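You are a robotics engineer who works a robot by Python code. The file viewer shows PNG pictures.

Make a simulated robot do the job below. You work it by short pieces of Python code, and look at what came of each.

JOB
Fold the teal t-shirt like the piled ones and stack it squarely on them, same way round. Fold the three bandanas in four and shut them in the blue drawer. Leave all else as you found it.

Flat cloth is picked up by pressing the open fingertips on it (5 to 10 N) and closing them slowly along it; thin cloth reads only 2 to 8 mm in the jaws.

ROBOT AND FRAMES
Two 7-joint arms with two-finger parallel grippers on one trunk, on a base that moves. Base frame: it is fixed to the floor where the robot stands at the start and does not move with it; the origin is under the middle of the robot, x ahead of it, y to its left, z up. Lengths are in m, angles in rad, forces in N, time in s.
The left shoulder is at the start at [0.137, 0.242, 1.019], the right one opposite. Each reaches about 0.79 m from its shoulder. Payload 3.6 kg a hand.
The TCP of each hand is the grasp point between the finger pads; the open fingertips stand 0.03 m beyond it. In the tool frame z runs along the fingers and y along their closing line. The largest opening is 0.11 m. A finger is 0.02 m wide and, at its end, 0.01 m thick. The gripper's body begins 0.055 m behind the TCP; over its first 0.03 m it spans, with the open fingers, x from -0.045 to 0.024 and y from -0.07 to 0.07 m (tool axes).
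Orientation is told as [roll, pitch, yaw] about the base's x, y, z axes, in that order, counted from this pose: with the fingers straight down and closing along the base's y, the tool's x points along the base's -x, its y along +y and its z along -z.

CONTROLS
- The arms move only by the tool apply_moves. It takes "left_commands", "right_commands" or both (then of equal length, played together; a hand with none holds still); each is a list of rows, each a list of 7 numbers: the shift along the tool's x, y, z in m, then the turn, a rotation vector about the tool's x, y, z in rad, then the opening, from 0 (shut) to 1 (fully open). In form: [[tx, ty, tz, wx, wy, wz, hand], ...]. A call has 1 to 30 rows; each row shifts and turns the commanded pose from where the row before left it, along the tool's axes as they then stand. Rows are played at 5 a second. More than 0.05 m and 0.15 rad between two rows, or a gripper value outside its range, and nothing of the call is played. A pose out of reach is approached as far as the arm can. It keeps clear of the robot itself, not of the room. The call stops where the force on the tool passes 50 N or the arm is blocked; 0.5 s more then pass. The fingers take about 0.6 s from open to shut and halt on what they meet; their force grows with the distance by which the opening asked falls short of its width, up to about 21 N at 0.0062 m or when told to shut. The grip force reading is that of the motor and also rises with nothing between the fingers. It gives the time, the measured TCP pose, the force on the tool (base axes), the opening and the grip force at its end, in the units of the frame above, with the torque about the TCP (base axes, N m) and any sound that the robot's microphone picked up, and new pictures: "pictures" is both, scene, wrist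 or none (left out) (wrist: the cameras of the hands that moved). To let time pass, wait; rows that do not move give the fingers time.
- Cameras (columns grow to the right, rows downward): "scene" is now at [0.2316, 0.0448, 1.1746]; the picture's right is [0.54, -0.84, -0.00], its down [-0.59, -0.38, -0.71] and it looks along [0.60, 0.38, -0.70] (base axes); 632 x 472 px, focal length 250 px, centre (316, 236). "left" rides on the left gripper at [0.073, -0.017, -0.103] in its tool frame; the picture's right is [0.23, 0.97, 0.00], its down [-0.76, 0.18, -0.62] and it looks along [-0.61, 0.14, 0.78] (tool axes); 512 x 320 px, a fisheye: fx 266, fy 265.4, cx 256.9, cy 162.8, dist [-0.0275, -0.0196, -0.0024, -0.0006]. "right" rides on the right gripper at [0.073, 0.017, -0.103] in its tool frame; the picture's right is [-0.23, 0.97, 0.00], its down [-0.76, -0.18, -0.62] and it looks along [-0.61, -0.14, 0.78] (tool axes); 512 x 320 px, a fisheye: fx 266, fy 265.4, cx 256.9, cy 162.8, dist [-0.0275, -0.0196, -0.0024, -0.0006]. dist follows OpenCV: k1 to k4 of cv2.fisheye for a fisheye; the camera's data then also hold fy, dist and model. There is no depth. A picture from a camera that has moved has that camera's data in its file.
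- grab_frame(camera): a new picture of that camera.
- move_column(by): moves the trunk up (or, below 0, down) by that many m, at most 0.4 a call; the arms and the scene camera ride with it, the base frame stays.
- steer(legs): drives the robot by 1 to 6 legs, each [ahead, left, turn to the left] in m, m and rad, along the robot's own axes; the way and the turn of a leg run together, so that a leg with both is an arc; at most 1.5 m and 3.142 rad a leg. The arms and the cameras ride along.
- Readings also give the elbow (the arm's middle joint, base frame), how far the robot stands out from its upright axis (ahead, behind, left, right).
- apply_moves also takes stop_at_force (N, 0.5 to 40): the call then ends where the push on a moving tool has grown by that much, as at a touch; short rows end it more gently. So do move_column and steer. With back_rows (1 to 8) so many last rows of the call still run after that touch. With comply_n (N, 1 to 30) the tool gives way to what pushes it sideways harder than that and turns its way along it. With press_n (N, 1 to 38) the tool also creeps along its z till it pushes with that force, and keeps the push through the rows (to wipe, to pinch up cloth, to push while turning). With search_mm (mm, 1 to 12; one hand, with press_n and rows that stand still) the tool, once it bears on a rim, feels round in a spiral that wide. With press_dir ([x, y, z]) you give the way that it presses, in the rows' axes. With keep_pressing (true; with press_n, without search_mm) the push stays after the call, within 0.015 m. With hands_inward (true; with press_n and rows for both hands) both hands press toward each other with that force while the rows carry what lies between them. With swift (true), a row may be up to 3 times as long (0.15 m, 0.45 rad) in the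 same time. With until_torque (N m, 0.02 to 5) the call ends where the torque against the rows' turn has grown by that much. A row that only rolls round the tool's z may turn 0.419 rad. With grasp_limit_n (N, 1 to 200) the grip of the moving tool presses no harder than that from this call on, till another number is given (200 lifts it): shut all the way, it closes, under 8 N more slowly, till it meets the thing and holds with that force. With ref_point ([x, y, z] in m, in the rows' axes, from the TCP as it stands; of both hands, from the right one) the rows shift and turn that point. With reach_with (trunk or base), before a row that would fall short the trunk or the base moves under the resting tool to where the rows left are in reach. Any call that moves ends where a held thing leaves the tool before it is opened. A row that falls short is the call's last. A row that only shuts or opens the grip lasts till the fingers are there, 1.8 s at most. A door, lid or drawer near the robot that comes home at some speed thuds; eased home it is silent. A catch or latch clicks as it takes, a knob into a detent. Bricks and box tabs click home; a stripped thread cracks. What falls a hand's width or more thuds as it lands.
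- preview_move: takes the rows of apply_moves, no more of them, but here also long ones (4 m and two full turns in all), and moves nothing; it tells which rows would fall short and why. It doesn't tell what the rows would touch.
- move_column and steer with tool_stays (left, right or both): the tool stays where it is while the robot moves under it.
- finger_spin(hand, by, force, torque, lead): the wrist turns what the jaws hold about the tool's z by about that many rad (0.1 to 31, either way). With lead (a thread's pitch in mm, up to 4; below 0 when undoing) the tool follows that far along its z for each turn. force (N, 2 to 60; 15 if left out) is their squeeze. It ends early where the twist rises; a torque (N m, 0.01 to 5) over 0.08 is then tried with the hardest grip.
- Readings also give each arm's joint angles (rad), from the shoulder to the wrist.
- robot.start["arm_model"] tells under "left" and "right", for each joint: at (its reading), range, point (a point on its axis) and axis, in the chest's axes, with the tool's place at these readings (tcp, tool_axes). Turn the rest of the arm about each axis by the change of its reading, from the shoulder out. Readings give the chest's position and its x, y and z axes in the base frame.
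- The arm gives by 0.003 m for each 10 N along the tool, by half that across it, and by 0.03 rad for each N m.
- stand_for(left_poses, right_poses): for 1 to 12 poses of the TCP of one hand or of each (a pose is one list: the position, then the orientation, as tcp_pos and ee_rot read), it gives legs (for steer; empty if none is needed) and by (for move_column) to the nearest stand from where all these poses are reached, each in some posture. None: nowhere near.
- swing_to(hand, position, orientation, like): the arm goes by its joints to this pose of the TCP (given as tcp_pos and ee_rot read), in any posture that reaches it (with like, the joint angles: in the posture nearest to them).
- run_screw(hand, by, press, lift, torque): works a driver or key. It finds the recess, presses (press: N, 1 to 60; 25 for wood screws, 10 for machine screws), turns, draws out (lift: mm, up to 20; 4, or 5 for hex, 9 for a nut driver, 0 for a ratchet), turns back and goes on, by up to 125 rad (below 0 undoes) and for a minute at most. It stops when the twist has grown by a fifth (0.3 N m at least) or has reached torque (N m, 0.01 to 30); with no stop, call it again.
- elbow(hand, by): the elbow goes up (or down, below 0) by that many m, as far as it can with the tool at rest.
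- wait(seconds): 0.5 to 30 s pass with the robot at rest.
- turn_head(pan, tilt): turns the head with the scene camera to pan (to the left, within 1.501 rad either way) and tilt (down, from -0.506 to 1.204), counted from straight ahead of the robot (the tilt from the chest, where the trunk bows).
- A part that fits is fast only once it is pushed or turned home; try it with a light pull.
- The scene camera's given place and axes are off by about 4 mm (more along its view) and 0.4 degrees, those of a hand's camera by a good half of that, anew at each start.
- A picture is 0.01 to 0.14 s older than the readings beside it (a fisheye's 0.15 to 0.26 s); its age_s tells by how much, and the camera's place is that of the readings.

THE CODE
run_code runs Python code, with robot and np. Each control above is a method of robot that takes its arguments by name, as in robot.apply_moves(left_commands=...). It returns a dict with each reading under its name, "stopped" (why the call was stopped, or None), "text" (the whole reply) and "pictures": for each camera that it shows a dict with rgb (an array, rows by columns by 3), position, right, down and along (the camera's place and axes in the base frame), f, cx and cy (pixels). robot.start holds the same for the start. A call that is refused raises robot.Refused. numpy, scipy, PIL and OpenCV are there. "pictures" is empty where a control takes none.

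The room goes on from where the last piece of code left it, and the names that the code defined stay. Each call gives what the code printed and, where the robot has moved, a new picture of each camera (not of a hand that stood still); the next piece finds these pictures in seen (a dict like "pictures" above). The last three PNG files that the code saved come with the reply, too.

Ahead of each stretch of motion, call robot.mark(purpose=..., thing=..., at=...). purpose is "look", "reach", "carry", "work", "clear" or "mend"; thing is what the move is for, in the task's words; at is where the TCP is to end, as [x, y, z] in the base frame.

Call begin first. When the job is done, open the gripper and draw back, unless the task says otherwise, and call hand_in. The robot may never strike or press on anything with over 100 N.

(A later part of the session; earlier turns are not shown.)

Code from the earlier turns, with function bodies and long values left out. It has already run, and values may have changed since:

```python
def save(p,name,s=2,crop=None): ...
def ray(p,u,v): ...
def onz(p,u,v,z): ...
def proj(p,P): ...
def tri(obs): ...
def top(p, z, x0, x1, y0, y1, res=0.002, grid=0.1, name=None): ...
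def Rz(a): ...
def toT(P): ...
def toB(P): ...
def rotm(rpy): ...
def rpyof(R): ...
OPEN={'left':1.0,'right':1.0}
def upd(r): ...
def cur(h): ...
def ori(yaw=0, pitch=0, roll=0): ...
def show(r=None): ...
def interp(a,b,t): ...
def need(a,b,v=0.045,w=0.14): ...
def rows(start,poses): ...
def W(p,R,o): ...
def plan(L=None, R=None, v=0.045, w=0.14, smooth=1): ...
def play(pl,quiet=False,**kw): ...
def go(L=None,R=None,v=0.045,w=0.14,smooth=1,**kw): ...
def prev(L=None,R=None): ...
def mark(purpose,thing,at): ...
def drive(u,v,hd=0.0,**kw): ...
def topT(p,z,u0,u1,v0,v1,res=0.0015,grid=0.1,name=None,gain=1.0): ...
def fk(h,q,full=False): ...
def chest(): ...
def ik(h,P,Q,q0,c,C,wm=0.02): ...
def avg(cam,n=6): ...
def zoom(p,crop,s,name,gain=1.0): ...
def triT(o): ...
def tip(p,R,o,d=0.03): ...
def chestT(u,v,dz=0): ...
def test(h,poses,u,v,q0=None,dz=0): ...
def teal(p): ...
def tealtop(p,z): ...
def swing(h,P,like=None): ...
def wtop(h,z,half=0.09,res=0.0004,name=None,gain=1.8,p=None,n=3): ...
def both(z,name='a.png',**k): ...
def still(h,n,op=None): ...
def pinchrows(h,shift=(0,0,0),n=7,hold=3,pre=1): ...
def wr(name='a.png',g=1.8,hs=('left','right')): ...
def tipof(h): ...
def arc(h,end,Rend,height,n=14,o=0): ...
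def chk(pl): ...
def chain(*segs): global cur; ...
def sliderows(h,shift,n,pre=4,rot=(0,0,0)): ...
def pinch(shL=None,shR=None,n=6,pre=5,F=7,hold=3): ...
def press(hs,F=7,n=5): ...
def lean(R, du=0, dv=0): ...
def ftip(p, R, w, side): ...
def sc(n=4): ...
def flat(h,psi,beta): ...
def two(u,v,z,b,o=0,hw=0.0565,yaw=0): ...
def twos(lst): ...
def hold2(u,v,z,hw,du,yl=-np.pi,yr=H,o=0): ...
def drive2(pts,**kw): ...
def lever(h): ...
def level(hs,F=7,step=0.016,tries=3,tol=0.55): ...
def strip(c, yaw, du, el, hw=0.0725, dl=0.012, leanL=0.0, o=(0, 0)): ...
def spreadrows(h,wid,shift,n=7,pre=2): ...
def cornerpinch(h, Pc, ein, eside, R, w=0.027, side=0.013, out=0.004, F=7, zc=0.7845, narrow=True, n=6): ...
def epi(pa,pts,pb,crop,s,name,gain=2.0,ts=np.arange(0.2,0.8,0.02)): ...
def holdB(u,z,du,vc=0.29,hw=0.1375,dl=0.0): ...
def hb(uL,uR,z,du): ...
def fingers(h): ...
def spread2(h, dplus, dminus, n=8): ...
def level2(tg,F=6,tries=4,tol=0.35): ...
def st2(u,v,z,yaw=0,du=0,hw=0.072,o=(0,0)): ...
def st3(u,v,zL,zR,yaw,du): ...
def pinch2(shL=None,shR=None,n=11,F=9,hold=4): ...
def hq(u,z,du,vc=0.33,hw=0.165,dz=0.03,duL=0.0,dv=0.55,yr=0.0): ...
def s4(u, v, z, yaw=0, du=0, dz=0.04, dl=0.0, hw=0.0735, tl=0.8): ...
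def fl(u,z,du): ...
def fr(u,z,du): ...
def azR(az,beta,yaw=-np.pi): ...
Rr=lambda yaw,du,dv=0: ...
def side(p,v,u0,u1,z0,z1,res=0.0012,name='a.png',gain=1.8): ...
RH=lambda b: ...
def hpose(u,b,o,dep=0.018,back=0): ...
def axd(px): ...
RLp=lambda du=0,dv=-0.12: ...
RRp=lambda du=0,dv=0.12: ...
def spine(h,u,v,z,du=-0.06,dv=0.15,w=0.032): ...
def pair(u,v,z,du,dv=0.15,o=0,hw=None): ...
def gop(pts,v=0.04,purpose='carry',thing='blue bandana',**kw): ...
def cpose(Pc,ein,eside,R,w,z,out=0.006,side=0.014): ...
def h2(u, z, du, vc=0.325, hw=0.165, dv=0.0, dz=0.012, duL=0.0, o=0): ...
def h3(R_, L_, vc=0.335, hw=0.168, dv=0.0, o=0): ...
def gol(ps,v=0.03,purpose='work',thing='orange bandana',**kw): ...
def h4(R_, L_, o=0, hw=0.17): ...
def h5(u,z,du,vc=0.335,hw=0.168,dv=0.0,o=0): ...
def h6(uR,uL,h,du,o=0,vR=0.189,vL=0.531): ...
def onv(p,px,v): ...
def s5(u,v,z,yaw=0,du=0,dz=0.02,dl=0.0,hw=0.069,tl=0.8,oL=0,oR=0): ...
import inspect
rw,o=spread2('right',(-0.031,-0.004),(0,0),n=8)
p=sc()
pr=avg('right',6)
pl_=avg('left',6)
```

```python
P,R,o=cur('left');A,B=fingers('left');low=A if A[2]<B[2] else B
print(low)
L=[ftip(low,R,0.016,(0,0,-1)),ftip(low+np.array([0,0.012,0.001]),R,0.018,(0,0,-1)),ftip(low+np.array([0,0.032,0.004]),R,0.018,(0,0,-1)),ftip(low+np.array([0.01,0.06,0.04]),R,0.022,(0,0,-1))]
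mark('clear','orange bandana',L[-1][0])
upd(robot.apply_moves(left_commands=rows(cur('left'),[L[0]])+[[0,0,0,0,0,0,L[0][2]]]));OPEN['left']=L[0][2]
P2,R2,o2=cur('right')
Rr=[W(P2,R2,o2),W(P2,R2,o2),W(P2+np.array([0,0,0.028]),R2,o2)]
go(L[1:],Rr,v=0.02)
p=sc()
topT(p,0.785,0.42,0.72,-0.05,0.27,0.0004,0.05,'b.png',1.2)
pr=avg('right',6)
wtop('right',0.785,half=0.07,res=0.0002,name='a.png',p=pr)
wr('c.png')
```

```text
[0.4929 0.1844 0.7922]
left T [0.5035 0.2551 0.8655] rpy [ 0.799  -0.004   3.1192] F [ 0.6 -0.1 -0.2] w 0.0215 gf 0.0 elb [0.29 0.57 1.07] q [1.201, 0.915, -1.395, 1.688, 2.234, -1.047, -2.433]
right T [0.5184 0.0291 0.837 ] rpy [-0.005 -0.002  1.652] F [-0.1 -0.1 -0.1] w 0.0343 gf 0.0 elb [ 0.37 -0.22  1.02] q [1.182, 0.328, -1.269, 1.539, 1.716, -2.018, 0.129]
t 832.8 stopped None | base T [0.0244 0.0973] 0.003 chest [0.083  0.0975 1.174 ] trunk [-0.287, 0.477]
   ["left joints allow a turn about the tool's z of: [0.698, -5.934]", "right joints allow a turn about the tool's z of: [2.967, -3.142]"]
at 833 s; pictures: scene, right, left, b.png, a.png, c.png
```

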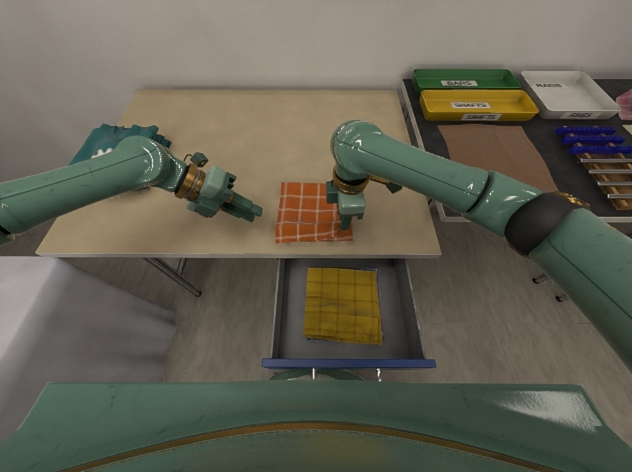

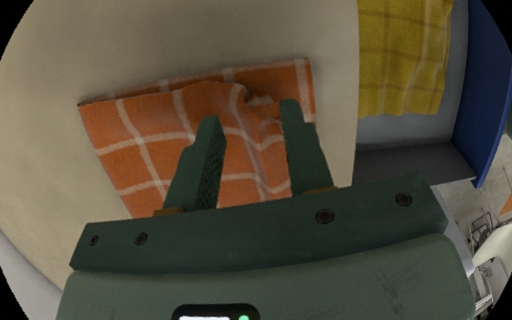

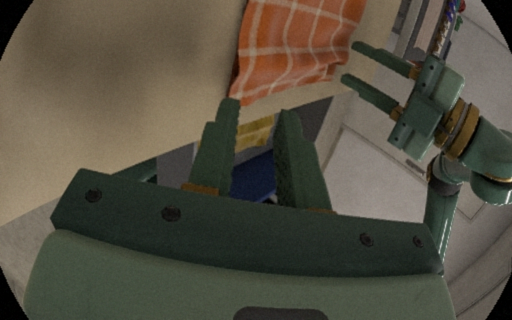

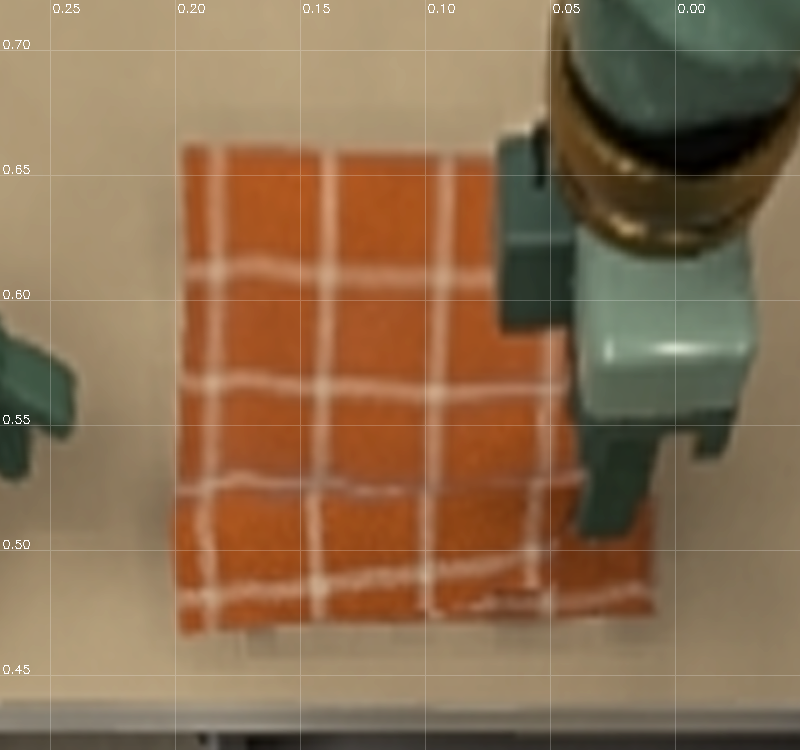

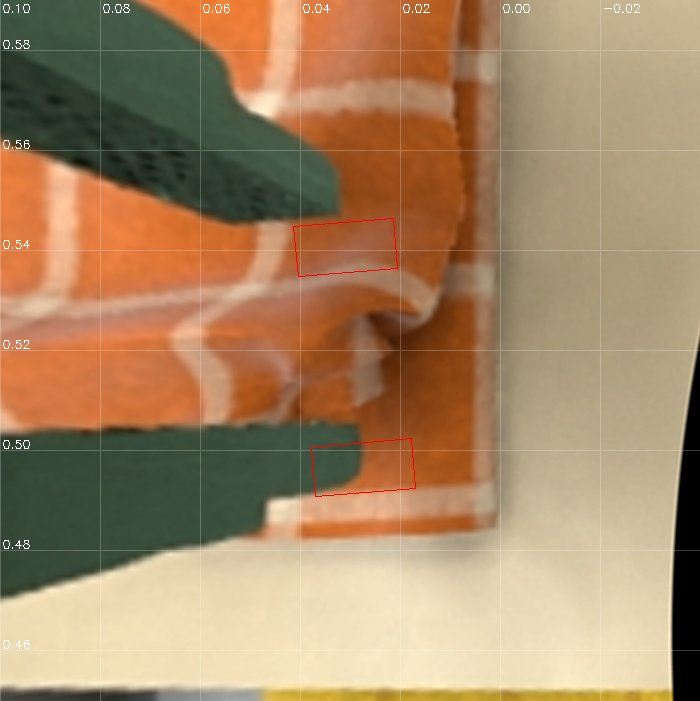

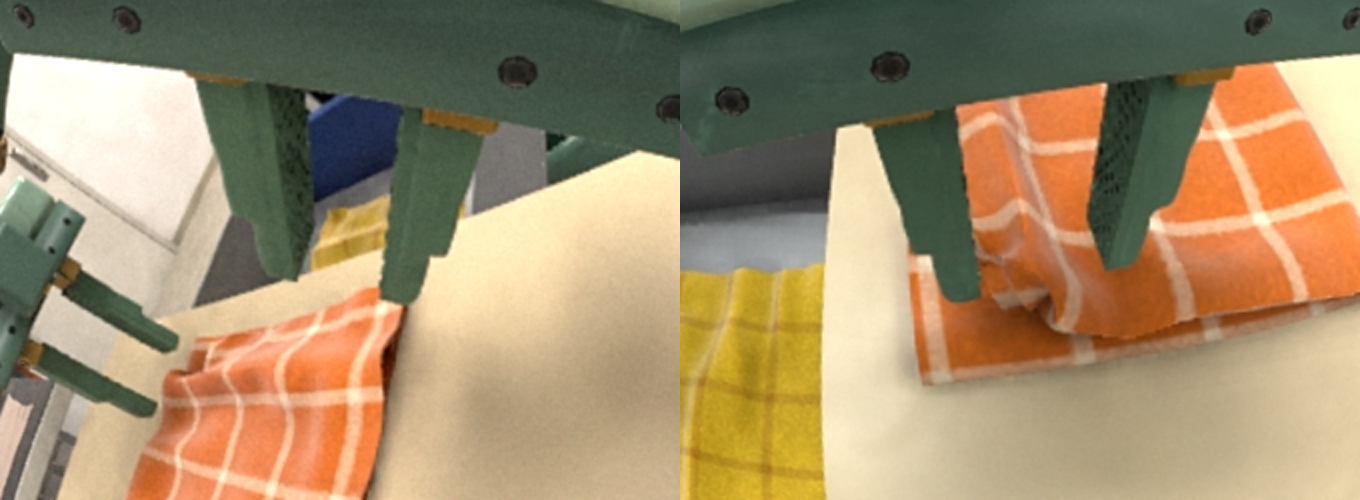

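```python
pr=avg('right',10)
zoom(pr,(200,55,320,175),8,'a.png',1.8)
pl_=avg('left',10)
zoom(pl_,(270,10,380,110),9,'b.png',1.7)
```

```text
at 833 s; pictures: a.png, b.png
```

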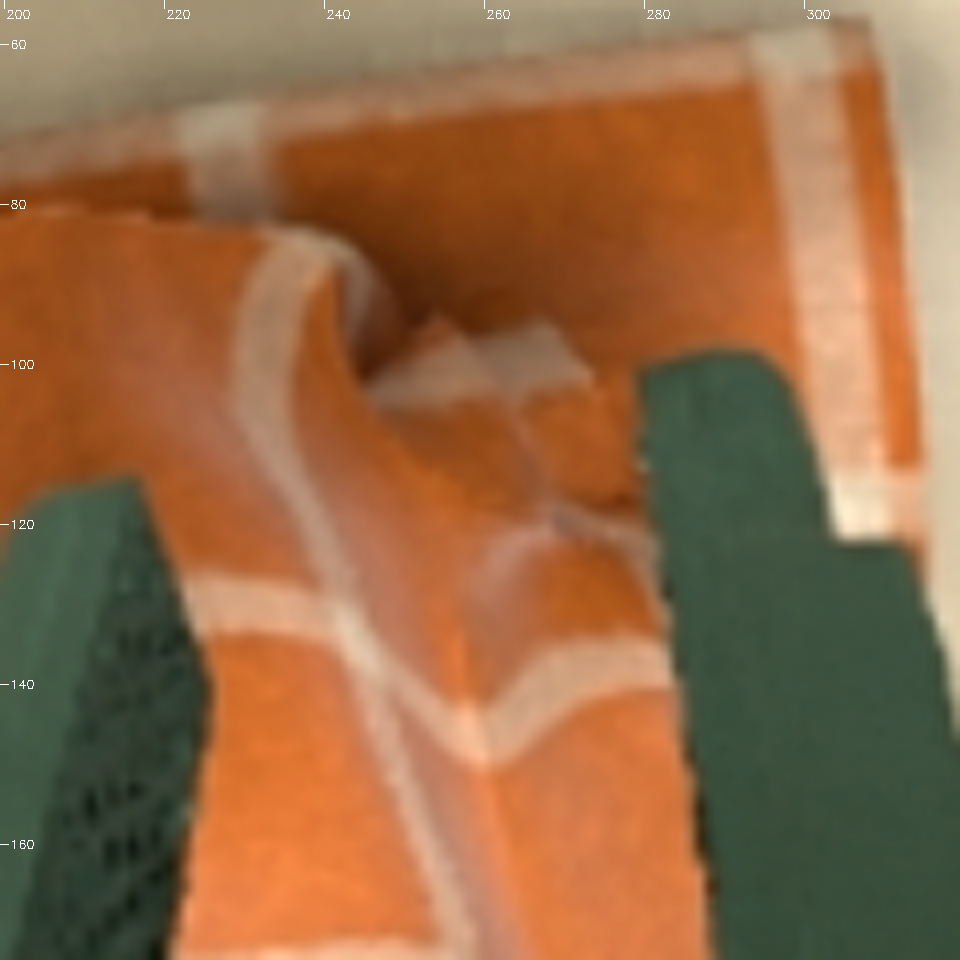

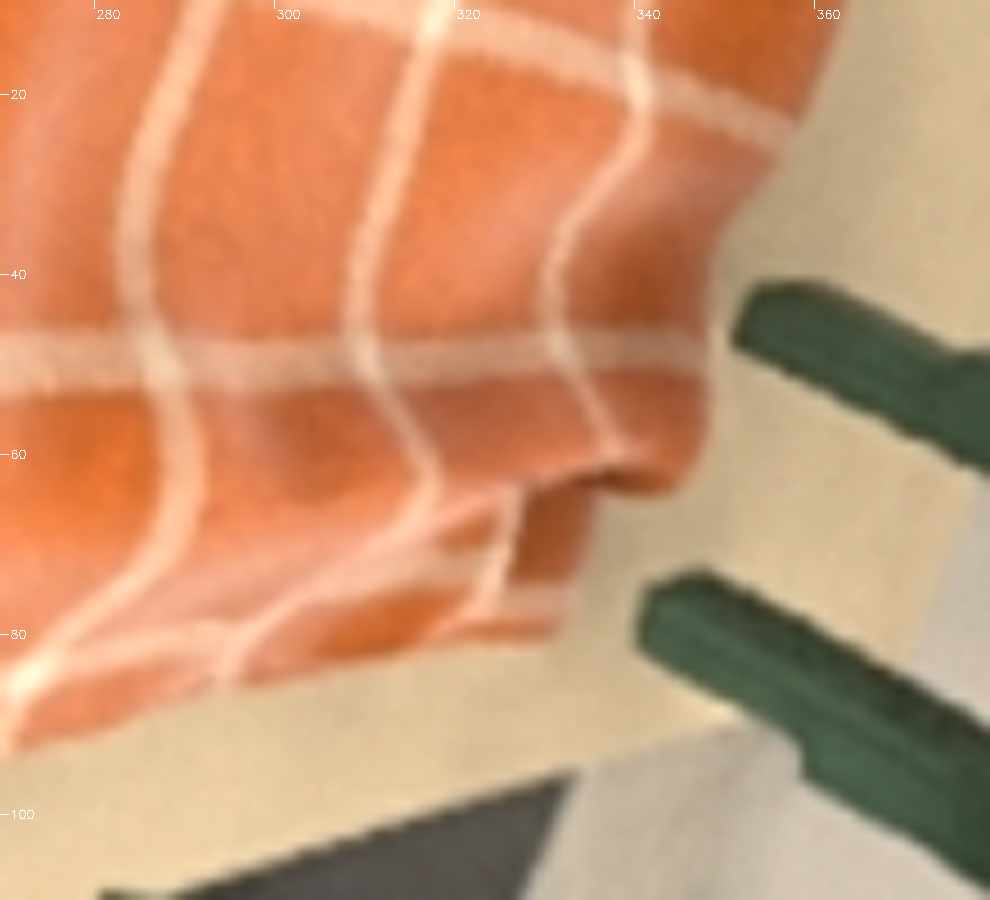

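```python
topT(pr,0.785,0.44,0.72,-0.04,0.22,0.0004,0.02,'a.png',1.6)
topT(pl_,0.785,0.44,0.72,0.0,0.26,0.0004,0.02,'b.png',1.6)
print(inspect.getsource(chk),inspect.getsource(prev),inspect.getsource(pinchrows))
for du,dv in((-0.06,0.15),(-0.06,0.3),(-0.03,0.15),(-0.03,0.3),(-0.06,0.4)):
    L=spine('left',0.659,0.172,0.781,du,dv);Rr=spine('right',0.662,0.03,0.781,du,dv)
    pl=plan([W(L[0]+np.array([0,0,0.03]),L[1],L[2]),L],[W(Rr[0]+np.array([0,0,0.03]),Rr[1],Rr[2]),Rr])
    print(du,dv,len(pl['left']));chk(pl)
```

```text
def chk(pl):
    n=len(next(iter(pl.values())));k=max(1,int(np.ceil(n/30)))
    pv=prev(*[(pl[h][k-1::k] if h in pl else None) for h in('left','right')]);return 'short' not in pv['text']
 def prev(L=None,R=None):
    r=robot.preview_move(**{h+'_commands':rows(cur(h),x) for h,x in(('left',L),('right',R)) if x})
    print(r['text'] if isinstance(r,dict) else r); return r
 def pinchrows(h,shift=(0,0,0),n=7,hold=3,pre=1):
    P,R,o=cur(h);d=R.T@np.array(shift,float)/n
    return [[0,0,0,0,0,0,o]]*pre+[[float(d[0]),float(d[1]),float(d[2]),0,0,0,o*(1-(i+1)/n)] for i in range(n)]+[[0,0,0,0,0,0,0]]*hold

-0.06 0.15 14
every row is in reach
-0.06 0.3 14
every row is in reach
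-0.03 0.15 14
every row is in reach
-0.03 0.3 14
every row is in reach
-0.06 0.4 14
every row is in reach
at 833 s; pictures: scene, a.png, b.png
```

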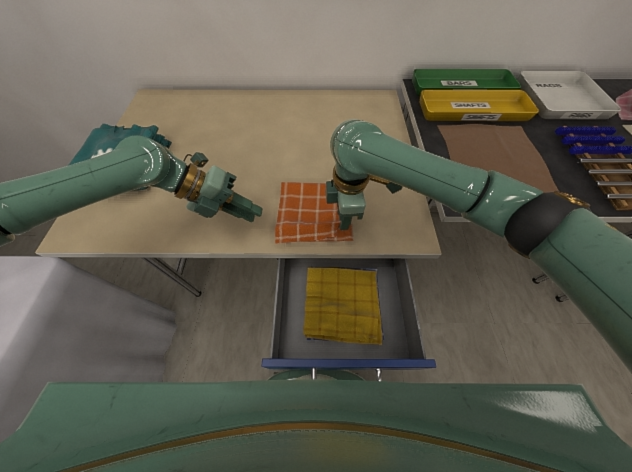

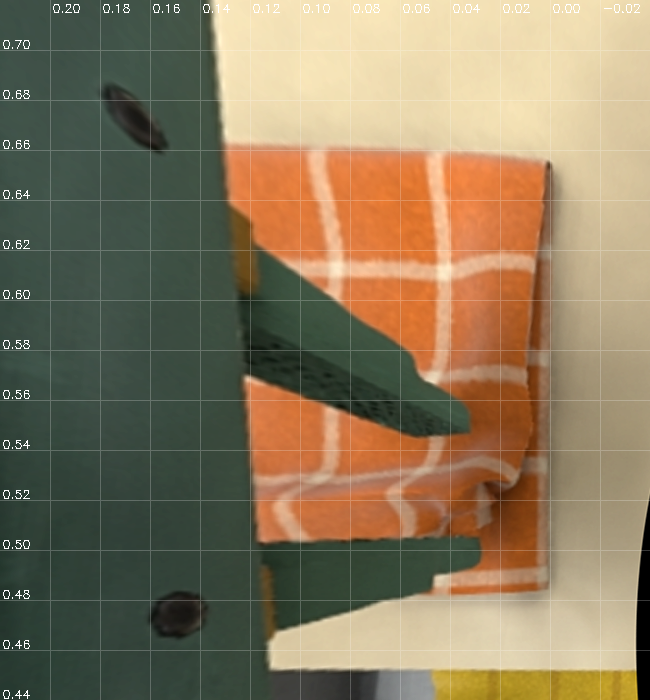

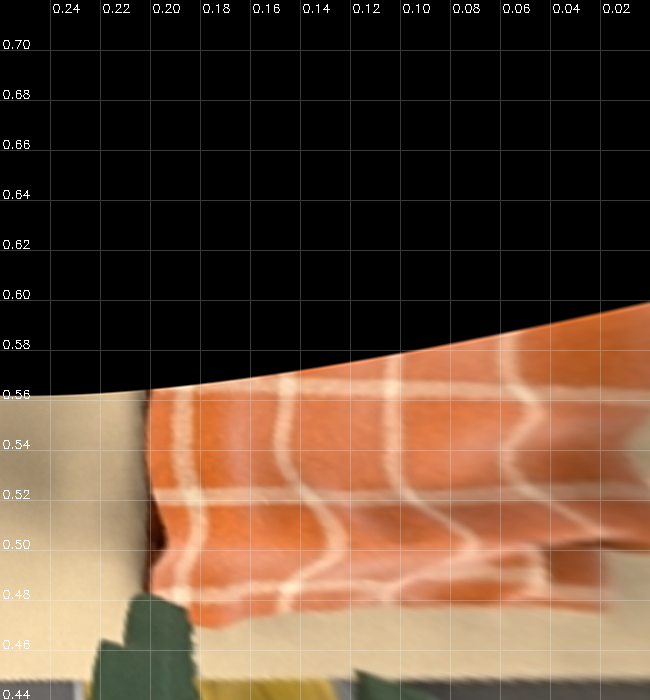

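```python
def up(w,d): return W(w[0]+np.array(d,float),w[1],w[2])
L=spine('left',0.660,0.174,0.797);Rr=spine('right',0.658,0.026,0.797)
gol([(up(L,(-0.03,0.015,0.03)),up(Rr,(-0.04,0,0.03))),(L,Rr)],v=0.04,purpose='reach')
both(0.785,'a.png',half=0.09)
print(fingers('left'),fingers('right'))
```

```text
every row is in reach
left T [0.6499 0.1781 0.8274] rpy [-0.066 -0.149 -1.563] F [ 0.5 -0.4 -0.1] w 0.0305 gf 0.1 elb [0.41 0.31 1.1 ] q [1.522, 0.012, -1.815, 0.51, 2.286, -1.492, -0.681]
right T [0.6475 0.0216 0.8278] rpy [ 0.066 -0.146  1.565] F [-0.4  0.1  0.4] w 0.0314 gf 0.1 elb [ 0.4  -0.12  1.06] q [1.335, -0.009, -1.07, 0.539, 1.651, -1.758, -0.567]
t 836.3 stopped None | base T [0.0244 0.0973] 0.003 chest [0.0834 0.097  1.173 ] trunk [-0.287, 0.477]
   ["left joints allow a turn about the tool's z of: [2.269, -3.84]", "right joints allow a turn about the tool's z of: [3.491, -2.443]"]
(array([0.6681, 0.1736, 0.7965]), array([0.6277, 0.1737, 0.7991])) (array([0.6249, 0.0259, 0.7995]), array([0.6662, 0.026 , 0.7968]))
at 836 s; pictures: scene, right, left, a.png
```

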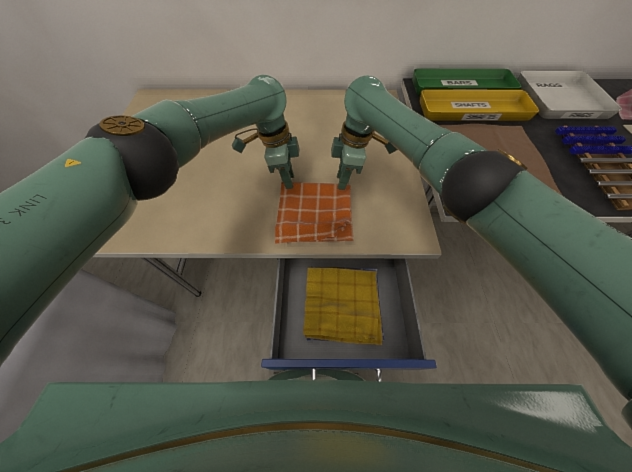

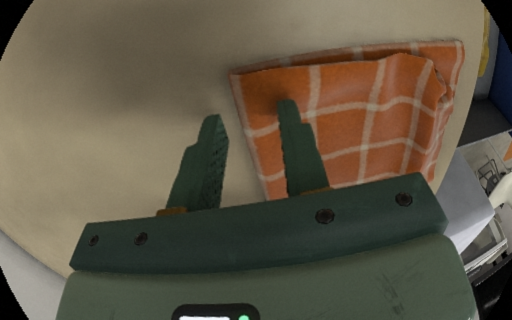

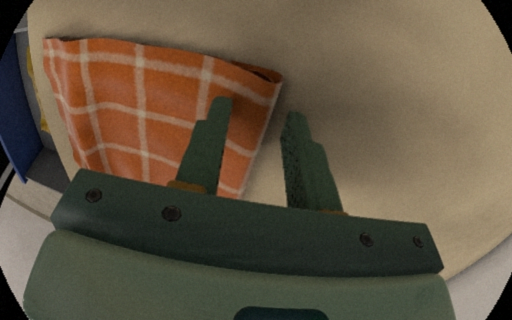

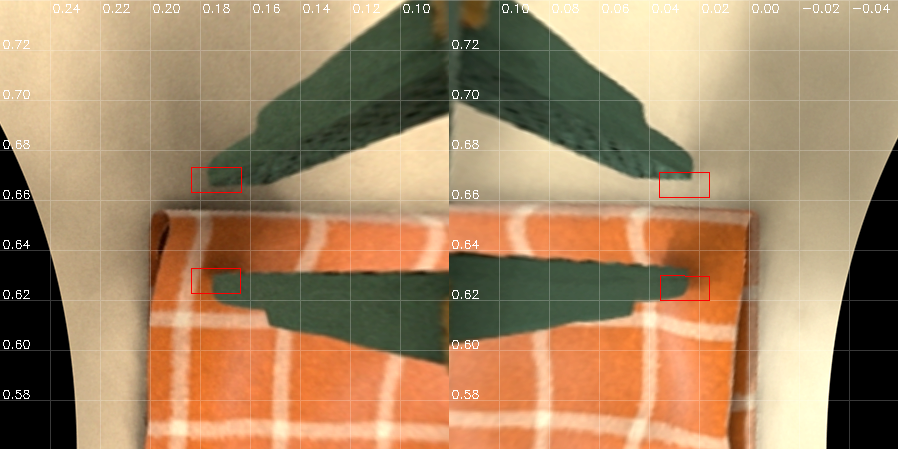

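```python
L=spine('left',0.658,0.174,0.785);Rr=spine('right',0.657,0.026,0.785)
gol([(L,Rr)],v=0.02,purpose='reach')
press(('left','right'),F=5.5,n=6)
print([lever(h)[0] for h in('left','right')],fingers('left'),fingers('right'))
wr('c.png')
```

```text
every row is in reach
left T [0.6476 0.1784 0.8155] rpy [-0.056 -0.147 -1.566] F [ 0.3 -0.3  0. ] w 0.0305 gf 0.1 elb [0.4  0.32 1.09] q [1.503, 0.017, -1.82, 0.525, 2.257, -1.454, -0.688]
right T [0.6474 0.0212 0.8154] rpy [ 0.055 -0.154  1.566] F [-0.2  0.   0. ] w 0.0314 gf 0.1 elb [ 0.39 -0.12  1.06] q [1.318, -0.01, -1.072, 0.524, 1.627, -1.709, -0.602]
t 837.1 stopped None | base T [0.0244 0.0973] 0.003 chest [0.0834 0.0971 1.173 ] trunk [-0.287, 0.477]
   ["left joints allow a turn about the tool's z of: [2.269, -3.84]", "right joints allow a turn about the tool's z of: [3.491, -2.269]"]
{'left': (array([0.6458, 0.1738, 0.7831]), 6.7), 'right': (array([0.6448, 0.0266, 0.7818]), 5.7)}
[-0.6724951536004828, -0.34408139737479565] (array([0.666 , 0.1737, 0.7819]), array([0.6255, 0.1738, 0.7842])) (array([0.6244, 0.0265, 0.7829]), array([0.6653, 0.0267, 0.7807]))
at 839 s; pictures: scene, right, left, c.png
```

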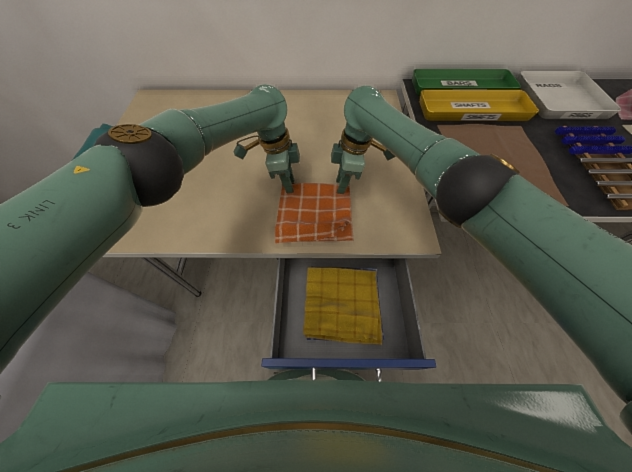

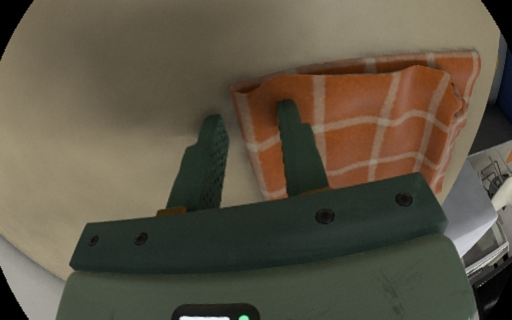

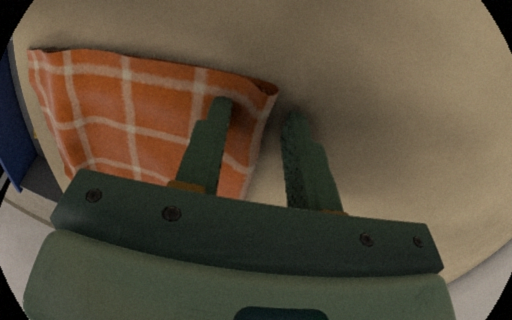

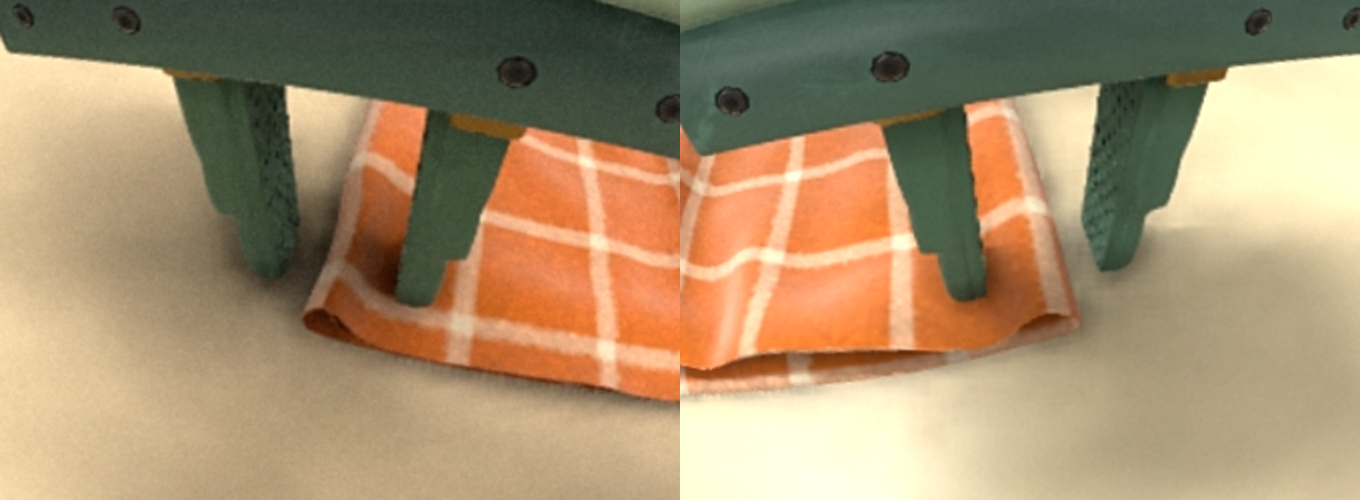

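```python
mark('reach','orange bandana',cur('right')[0]+np.array([-0.014,0,0]))
pinch((-0.014,0,0),(-0.014,0,0),n=7,pre=1,F=6,hold=4)
wr('c.png');print(tipof('left'),tipof('right'))
```

```text
left T [0.6344 0.1774 0.8132] rpy [-0.056 -0.159 -1.565] F [ 0.9 -2.1  5.2] w 0.0043 gf 20.5 elb [0.41 0.34 1.1 ] q [1.517, 0.099, -1.831, 0.705, 2.218, -1.401, -0.611]
right T [0.6335 0.023  0.8118] rpy [ 0.052 -0.157  1.566] F [0.5 1.5 6.7] w 0.0047 gf 4.6 elb [ 0.39 -0.14  1.04] q [1.264, 0.061, -1.079, 0.705, 1.628, -1.742, -0.497]
t 841.1 stopped None | base T [0.0244 0.0973] 0.003 chest [0.0827 0.0975 1.173 ] trunk [-0.287, 0.477]
   ["left joints allow a turn about the tool's z of: [2.443, -3.84]", "right joints allow a turn about the tool's z of: [3.491, -2.443]"]
[0.6328 0.1726 0.7836] [0.632  0.0277 0.7822]
at 841 s; pictures: scene, right, left, c.png
```

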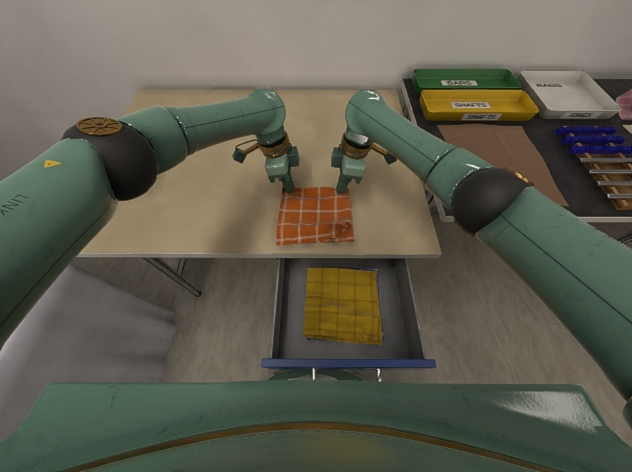

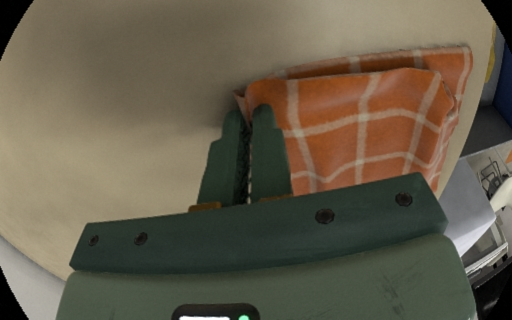

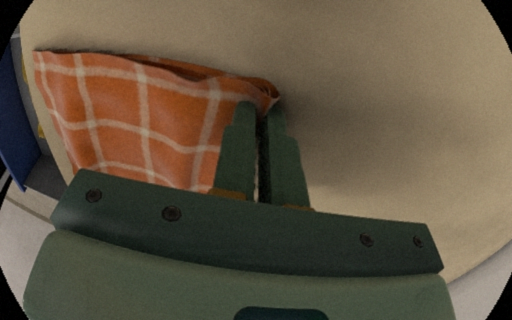

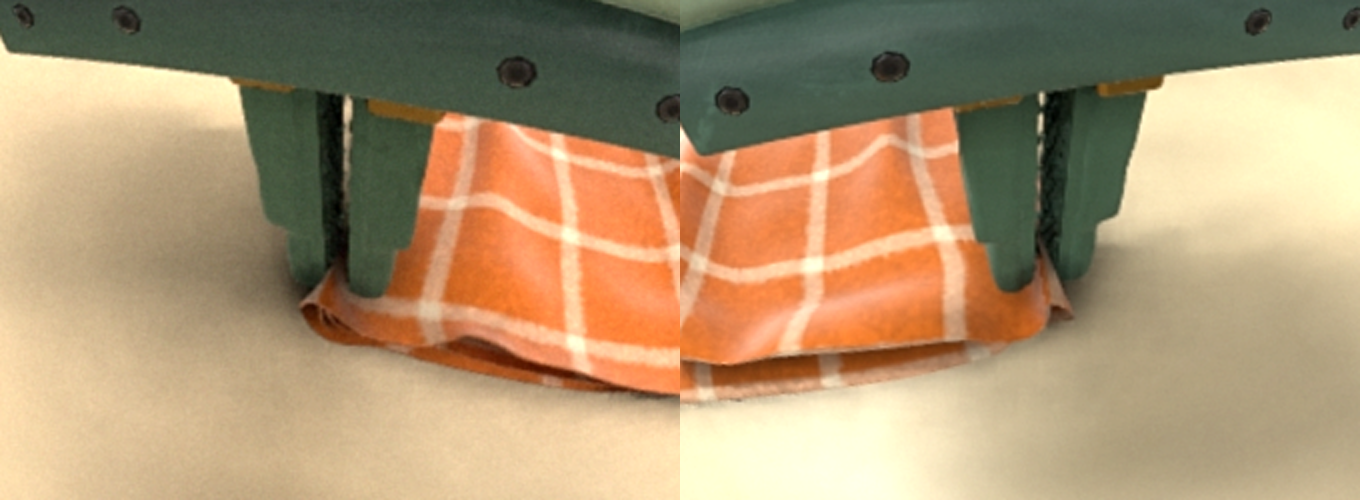

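```python
HW=0.0715;DU=0.0
gop([(0.625,0.100,0.81,-0.04),(0.57,0.098,0.90,0.0),(0.50,0.09,0.972,0.0)],v=0.03,thing='orange bandana')
p=sc();zoom(p,(220,130,420,370),4,'a.png',1.3)
wr('c.png')
```

```text
every row is in reach
left T [0.4989 0.1656 0.9977] rpy [-0.004 -0.145 -1.572] F [ 0.1 -0.7 -0.1] w 0.004 gf 21.0 elb [0.38 0.45 1.25] q [2.03, 0.456, -1.897, 1.782, 2.255, -1.417, 0.072]
right T [0.4996 0.0145 0.9993] rpy [ 0.01  -0.149  1.568] F [-0.4  0.3 -0.2] w 0.0039 gf 2.6 elb [ 0.38 -0.27  1.11] q [1.487, 0.49, -1.203, 1.798, 2.203, -2.133, 0.424]
t 844.1 stopped None | base T [0.0244 0.0973] 0.003 chest [0.0832 0.0976 1.1732] trunk [-0.287, 0.477]
   ["left joints allow a turn about the tool's z of: [3.84, -3.491]", "right joints allow a turn about the tool's z of: [3.491, -3.84]"]
at 846 s; pictures: scene, right, left, a.png, c.png
```

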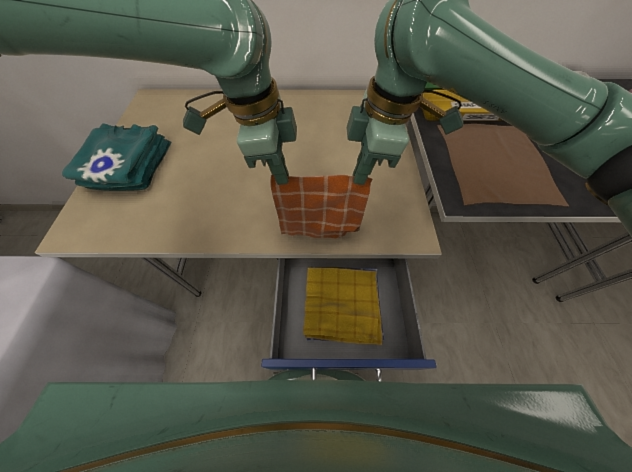

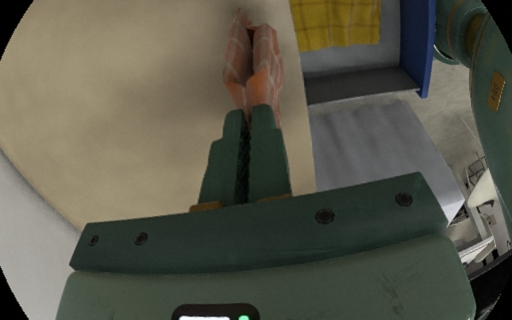

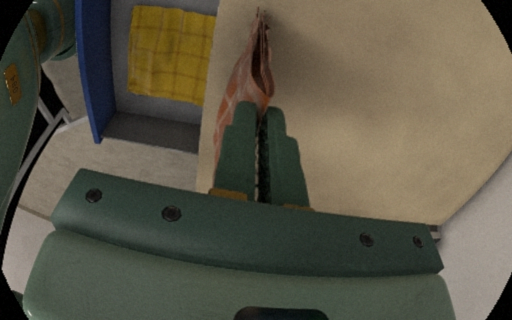

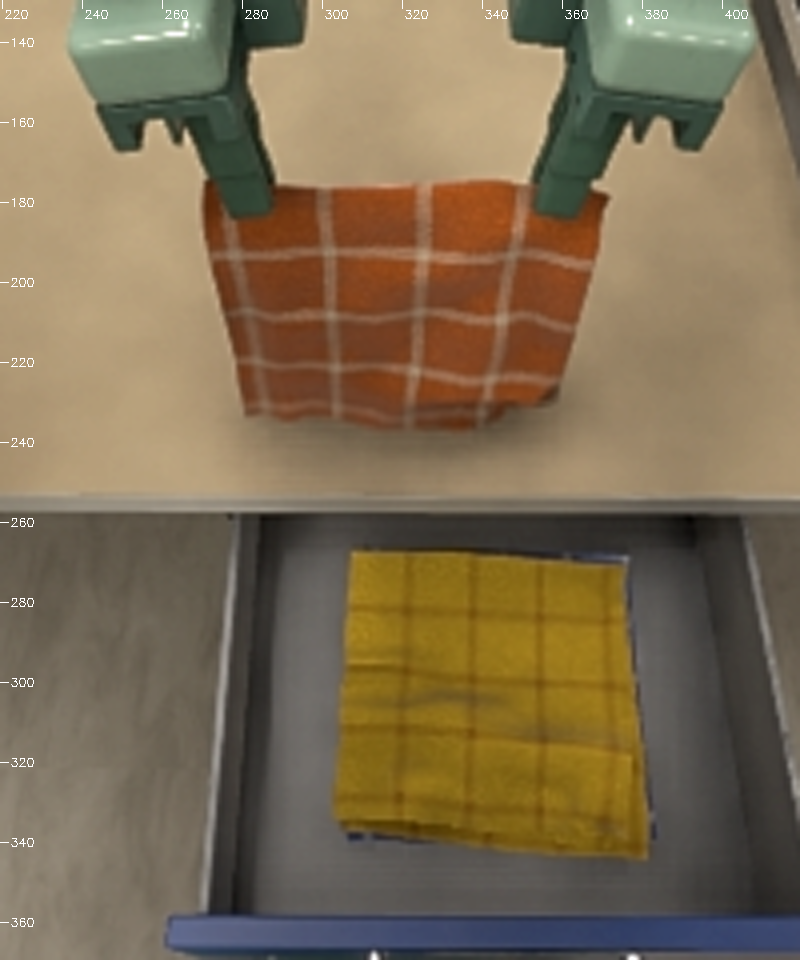

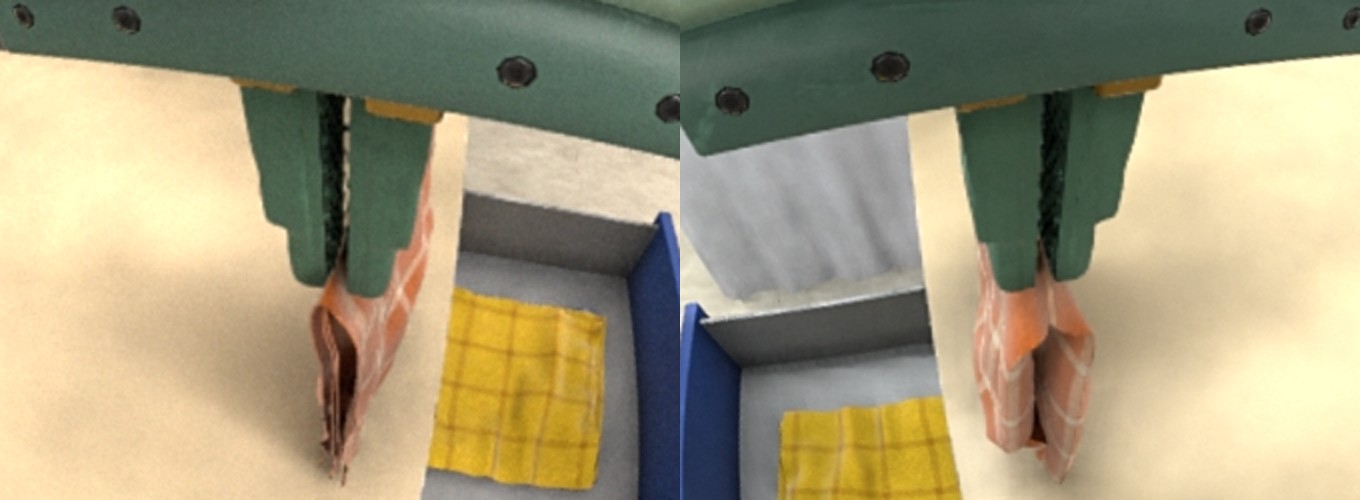

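```python
pr=avg('right',10)
zoom(pr,(205,0,305,80),10,'a.png',2.2)
p=sc(8);zoom(p,(310,195,380,250),14,'b.png',1.8)
```

```text
at 846 s; pictures: a.png, b.png
```

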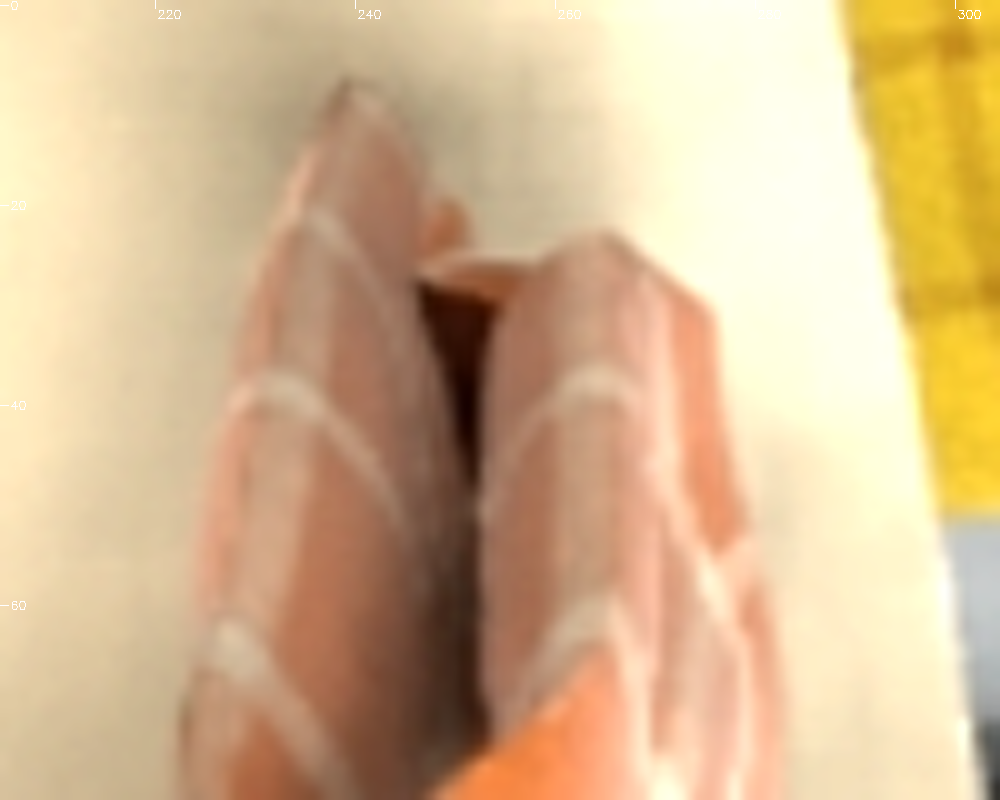

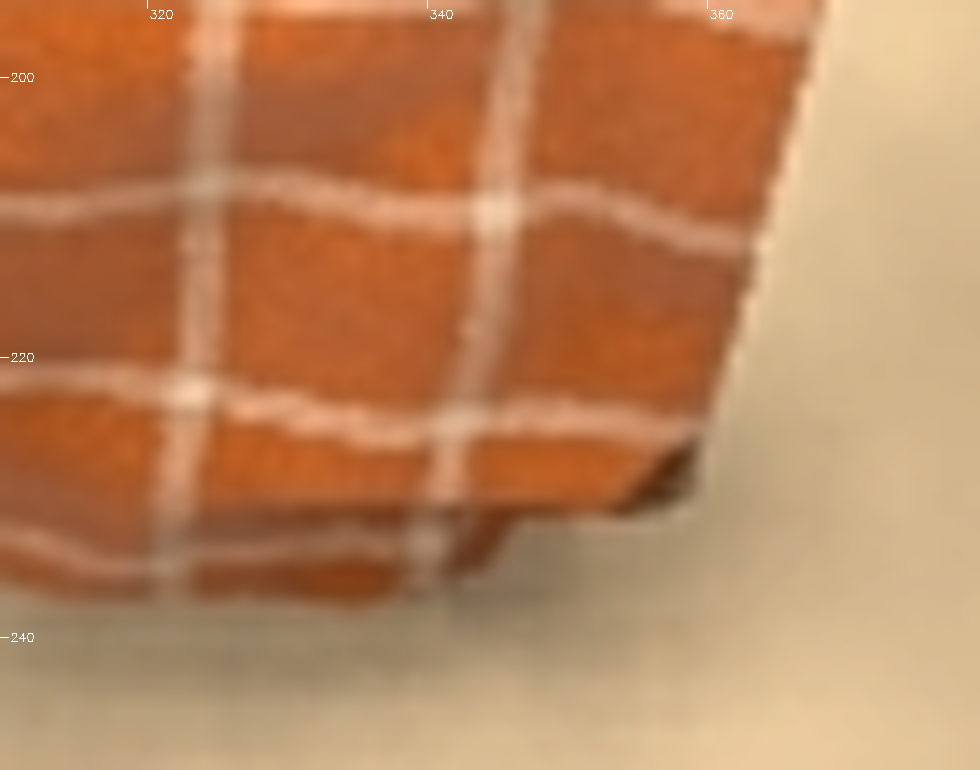

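```python
gop([(0.485,0.085,0.935,0.0),(0.45,0.075,0.905,-0.1),(0.39,0.055,0.90,-0.1),(0.345,0.04,0.925,-0.1),(0.32,0.033,0.91,-0.15)],v=0.022,thing='orange bandana')
p=sc();zoom(p,(240,200,440,400),5,'a.png',1.5)
wr('c.png')
pr=avg('right',6);zoom(pr,(185,0,325,110),7,'b.png',2.2)
```

```text
every row is in reach
left T [0.3246 0.1087 0.9387] rpy [-0.143 -0.148 -1.56 ] F [ 0.4 -2.2  0. ] w 0.004 gf 20.8 elb [0.4  0.4  1.23] q [1.967, 0.286, -1.946, 2.206, 2.007, -1.183, 0.579]
right T [ 0.325  -0.0443  0.9394] rpy [ 0.145 -0.145  1.564] F [-0.3  2.3  0.3] w 0.0039 gf 3.0 elb [ 0.32 -0.35  1.07] q [1.267, 0.822, -1.265, 2.435, 2.142, -2.0, 0.646]
t 848.4 stopped None | base T [0.0244 0.0973] 0.003 chest [0.0831 0.0971 1.1733] trunk [-0.287, 0.477]
   ["left joints allow a turn about the tool's z of: [4.363, -3.491]", "right joints allow a turn about the tool's z of: [2.618, -4.189]"]
at 851 s; pictures: scene, right, left, a.png, c.png, b.png
```

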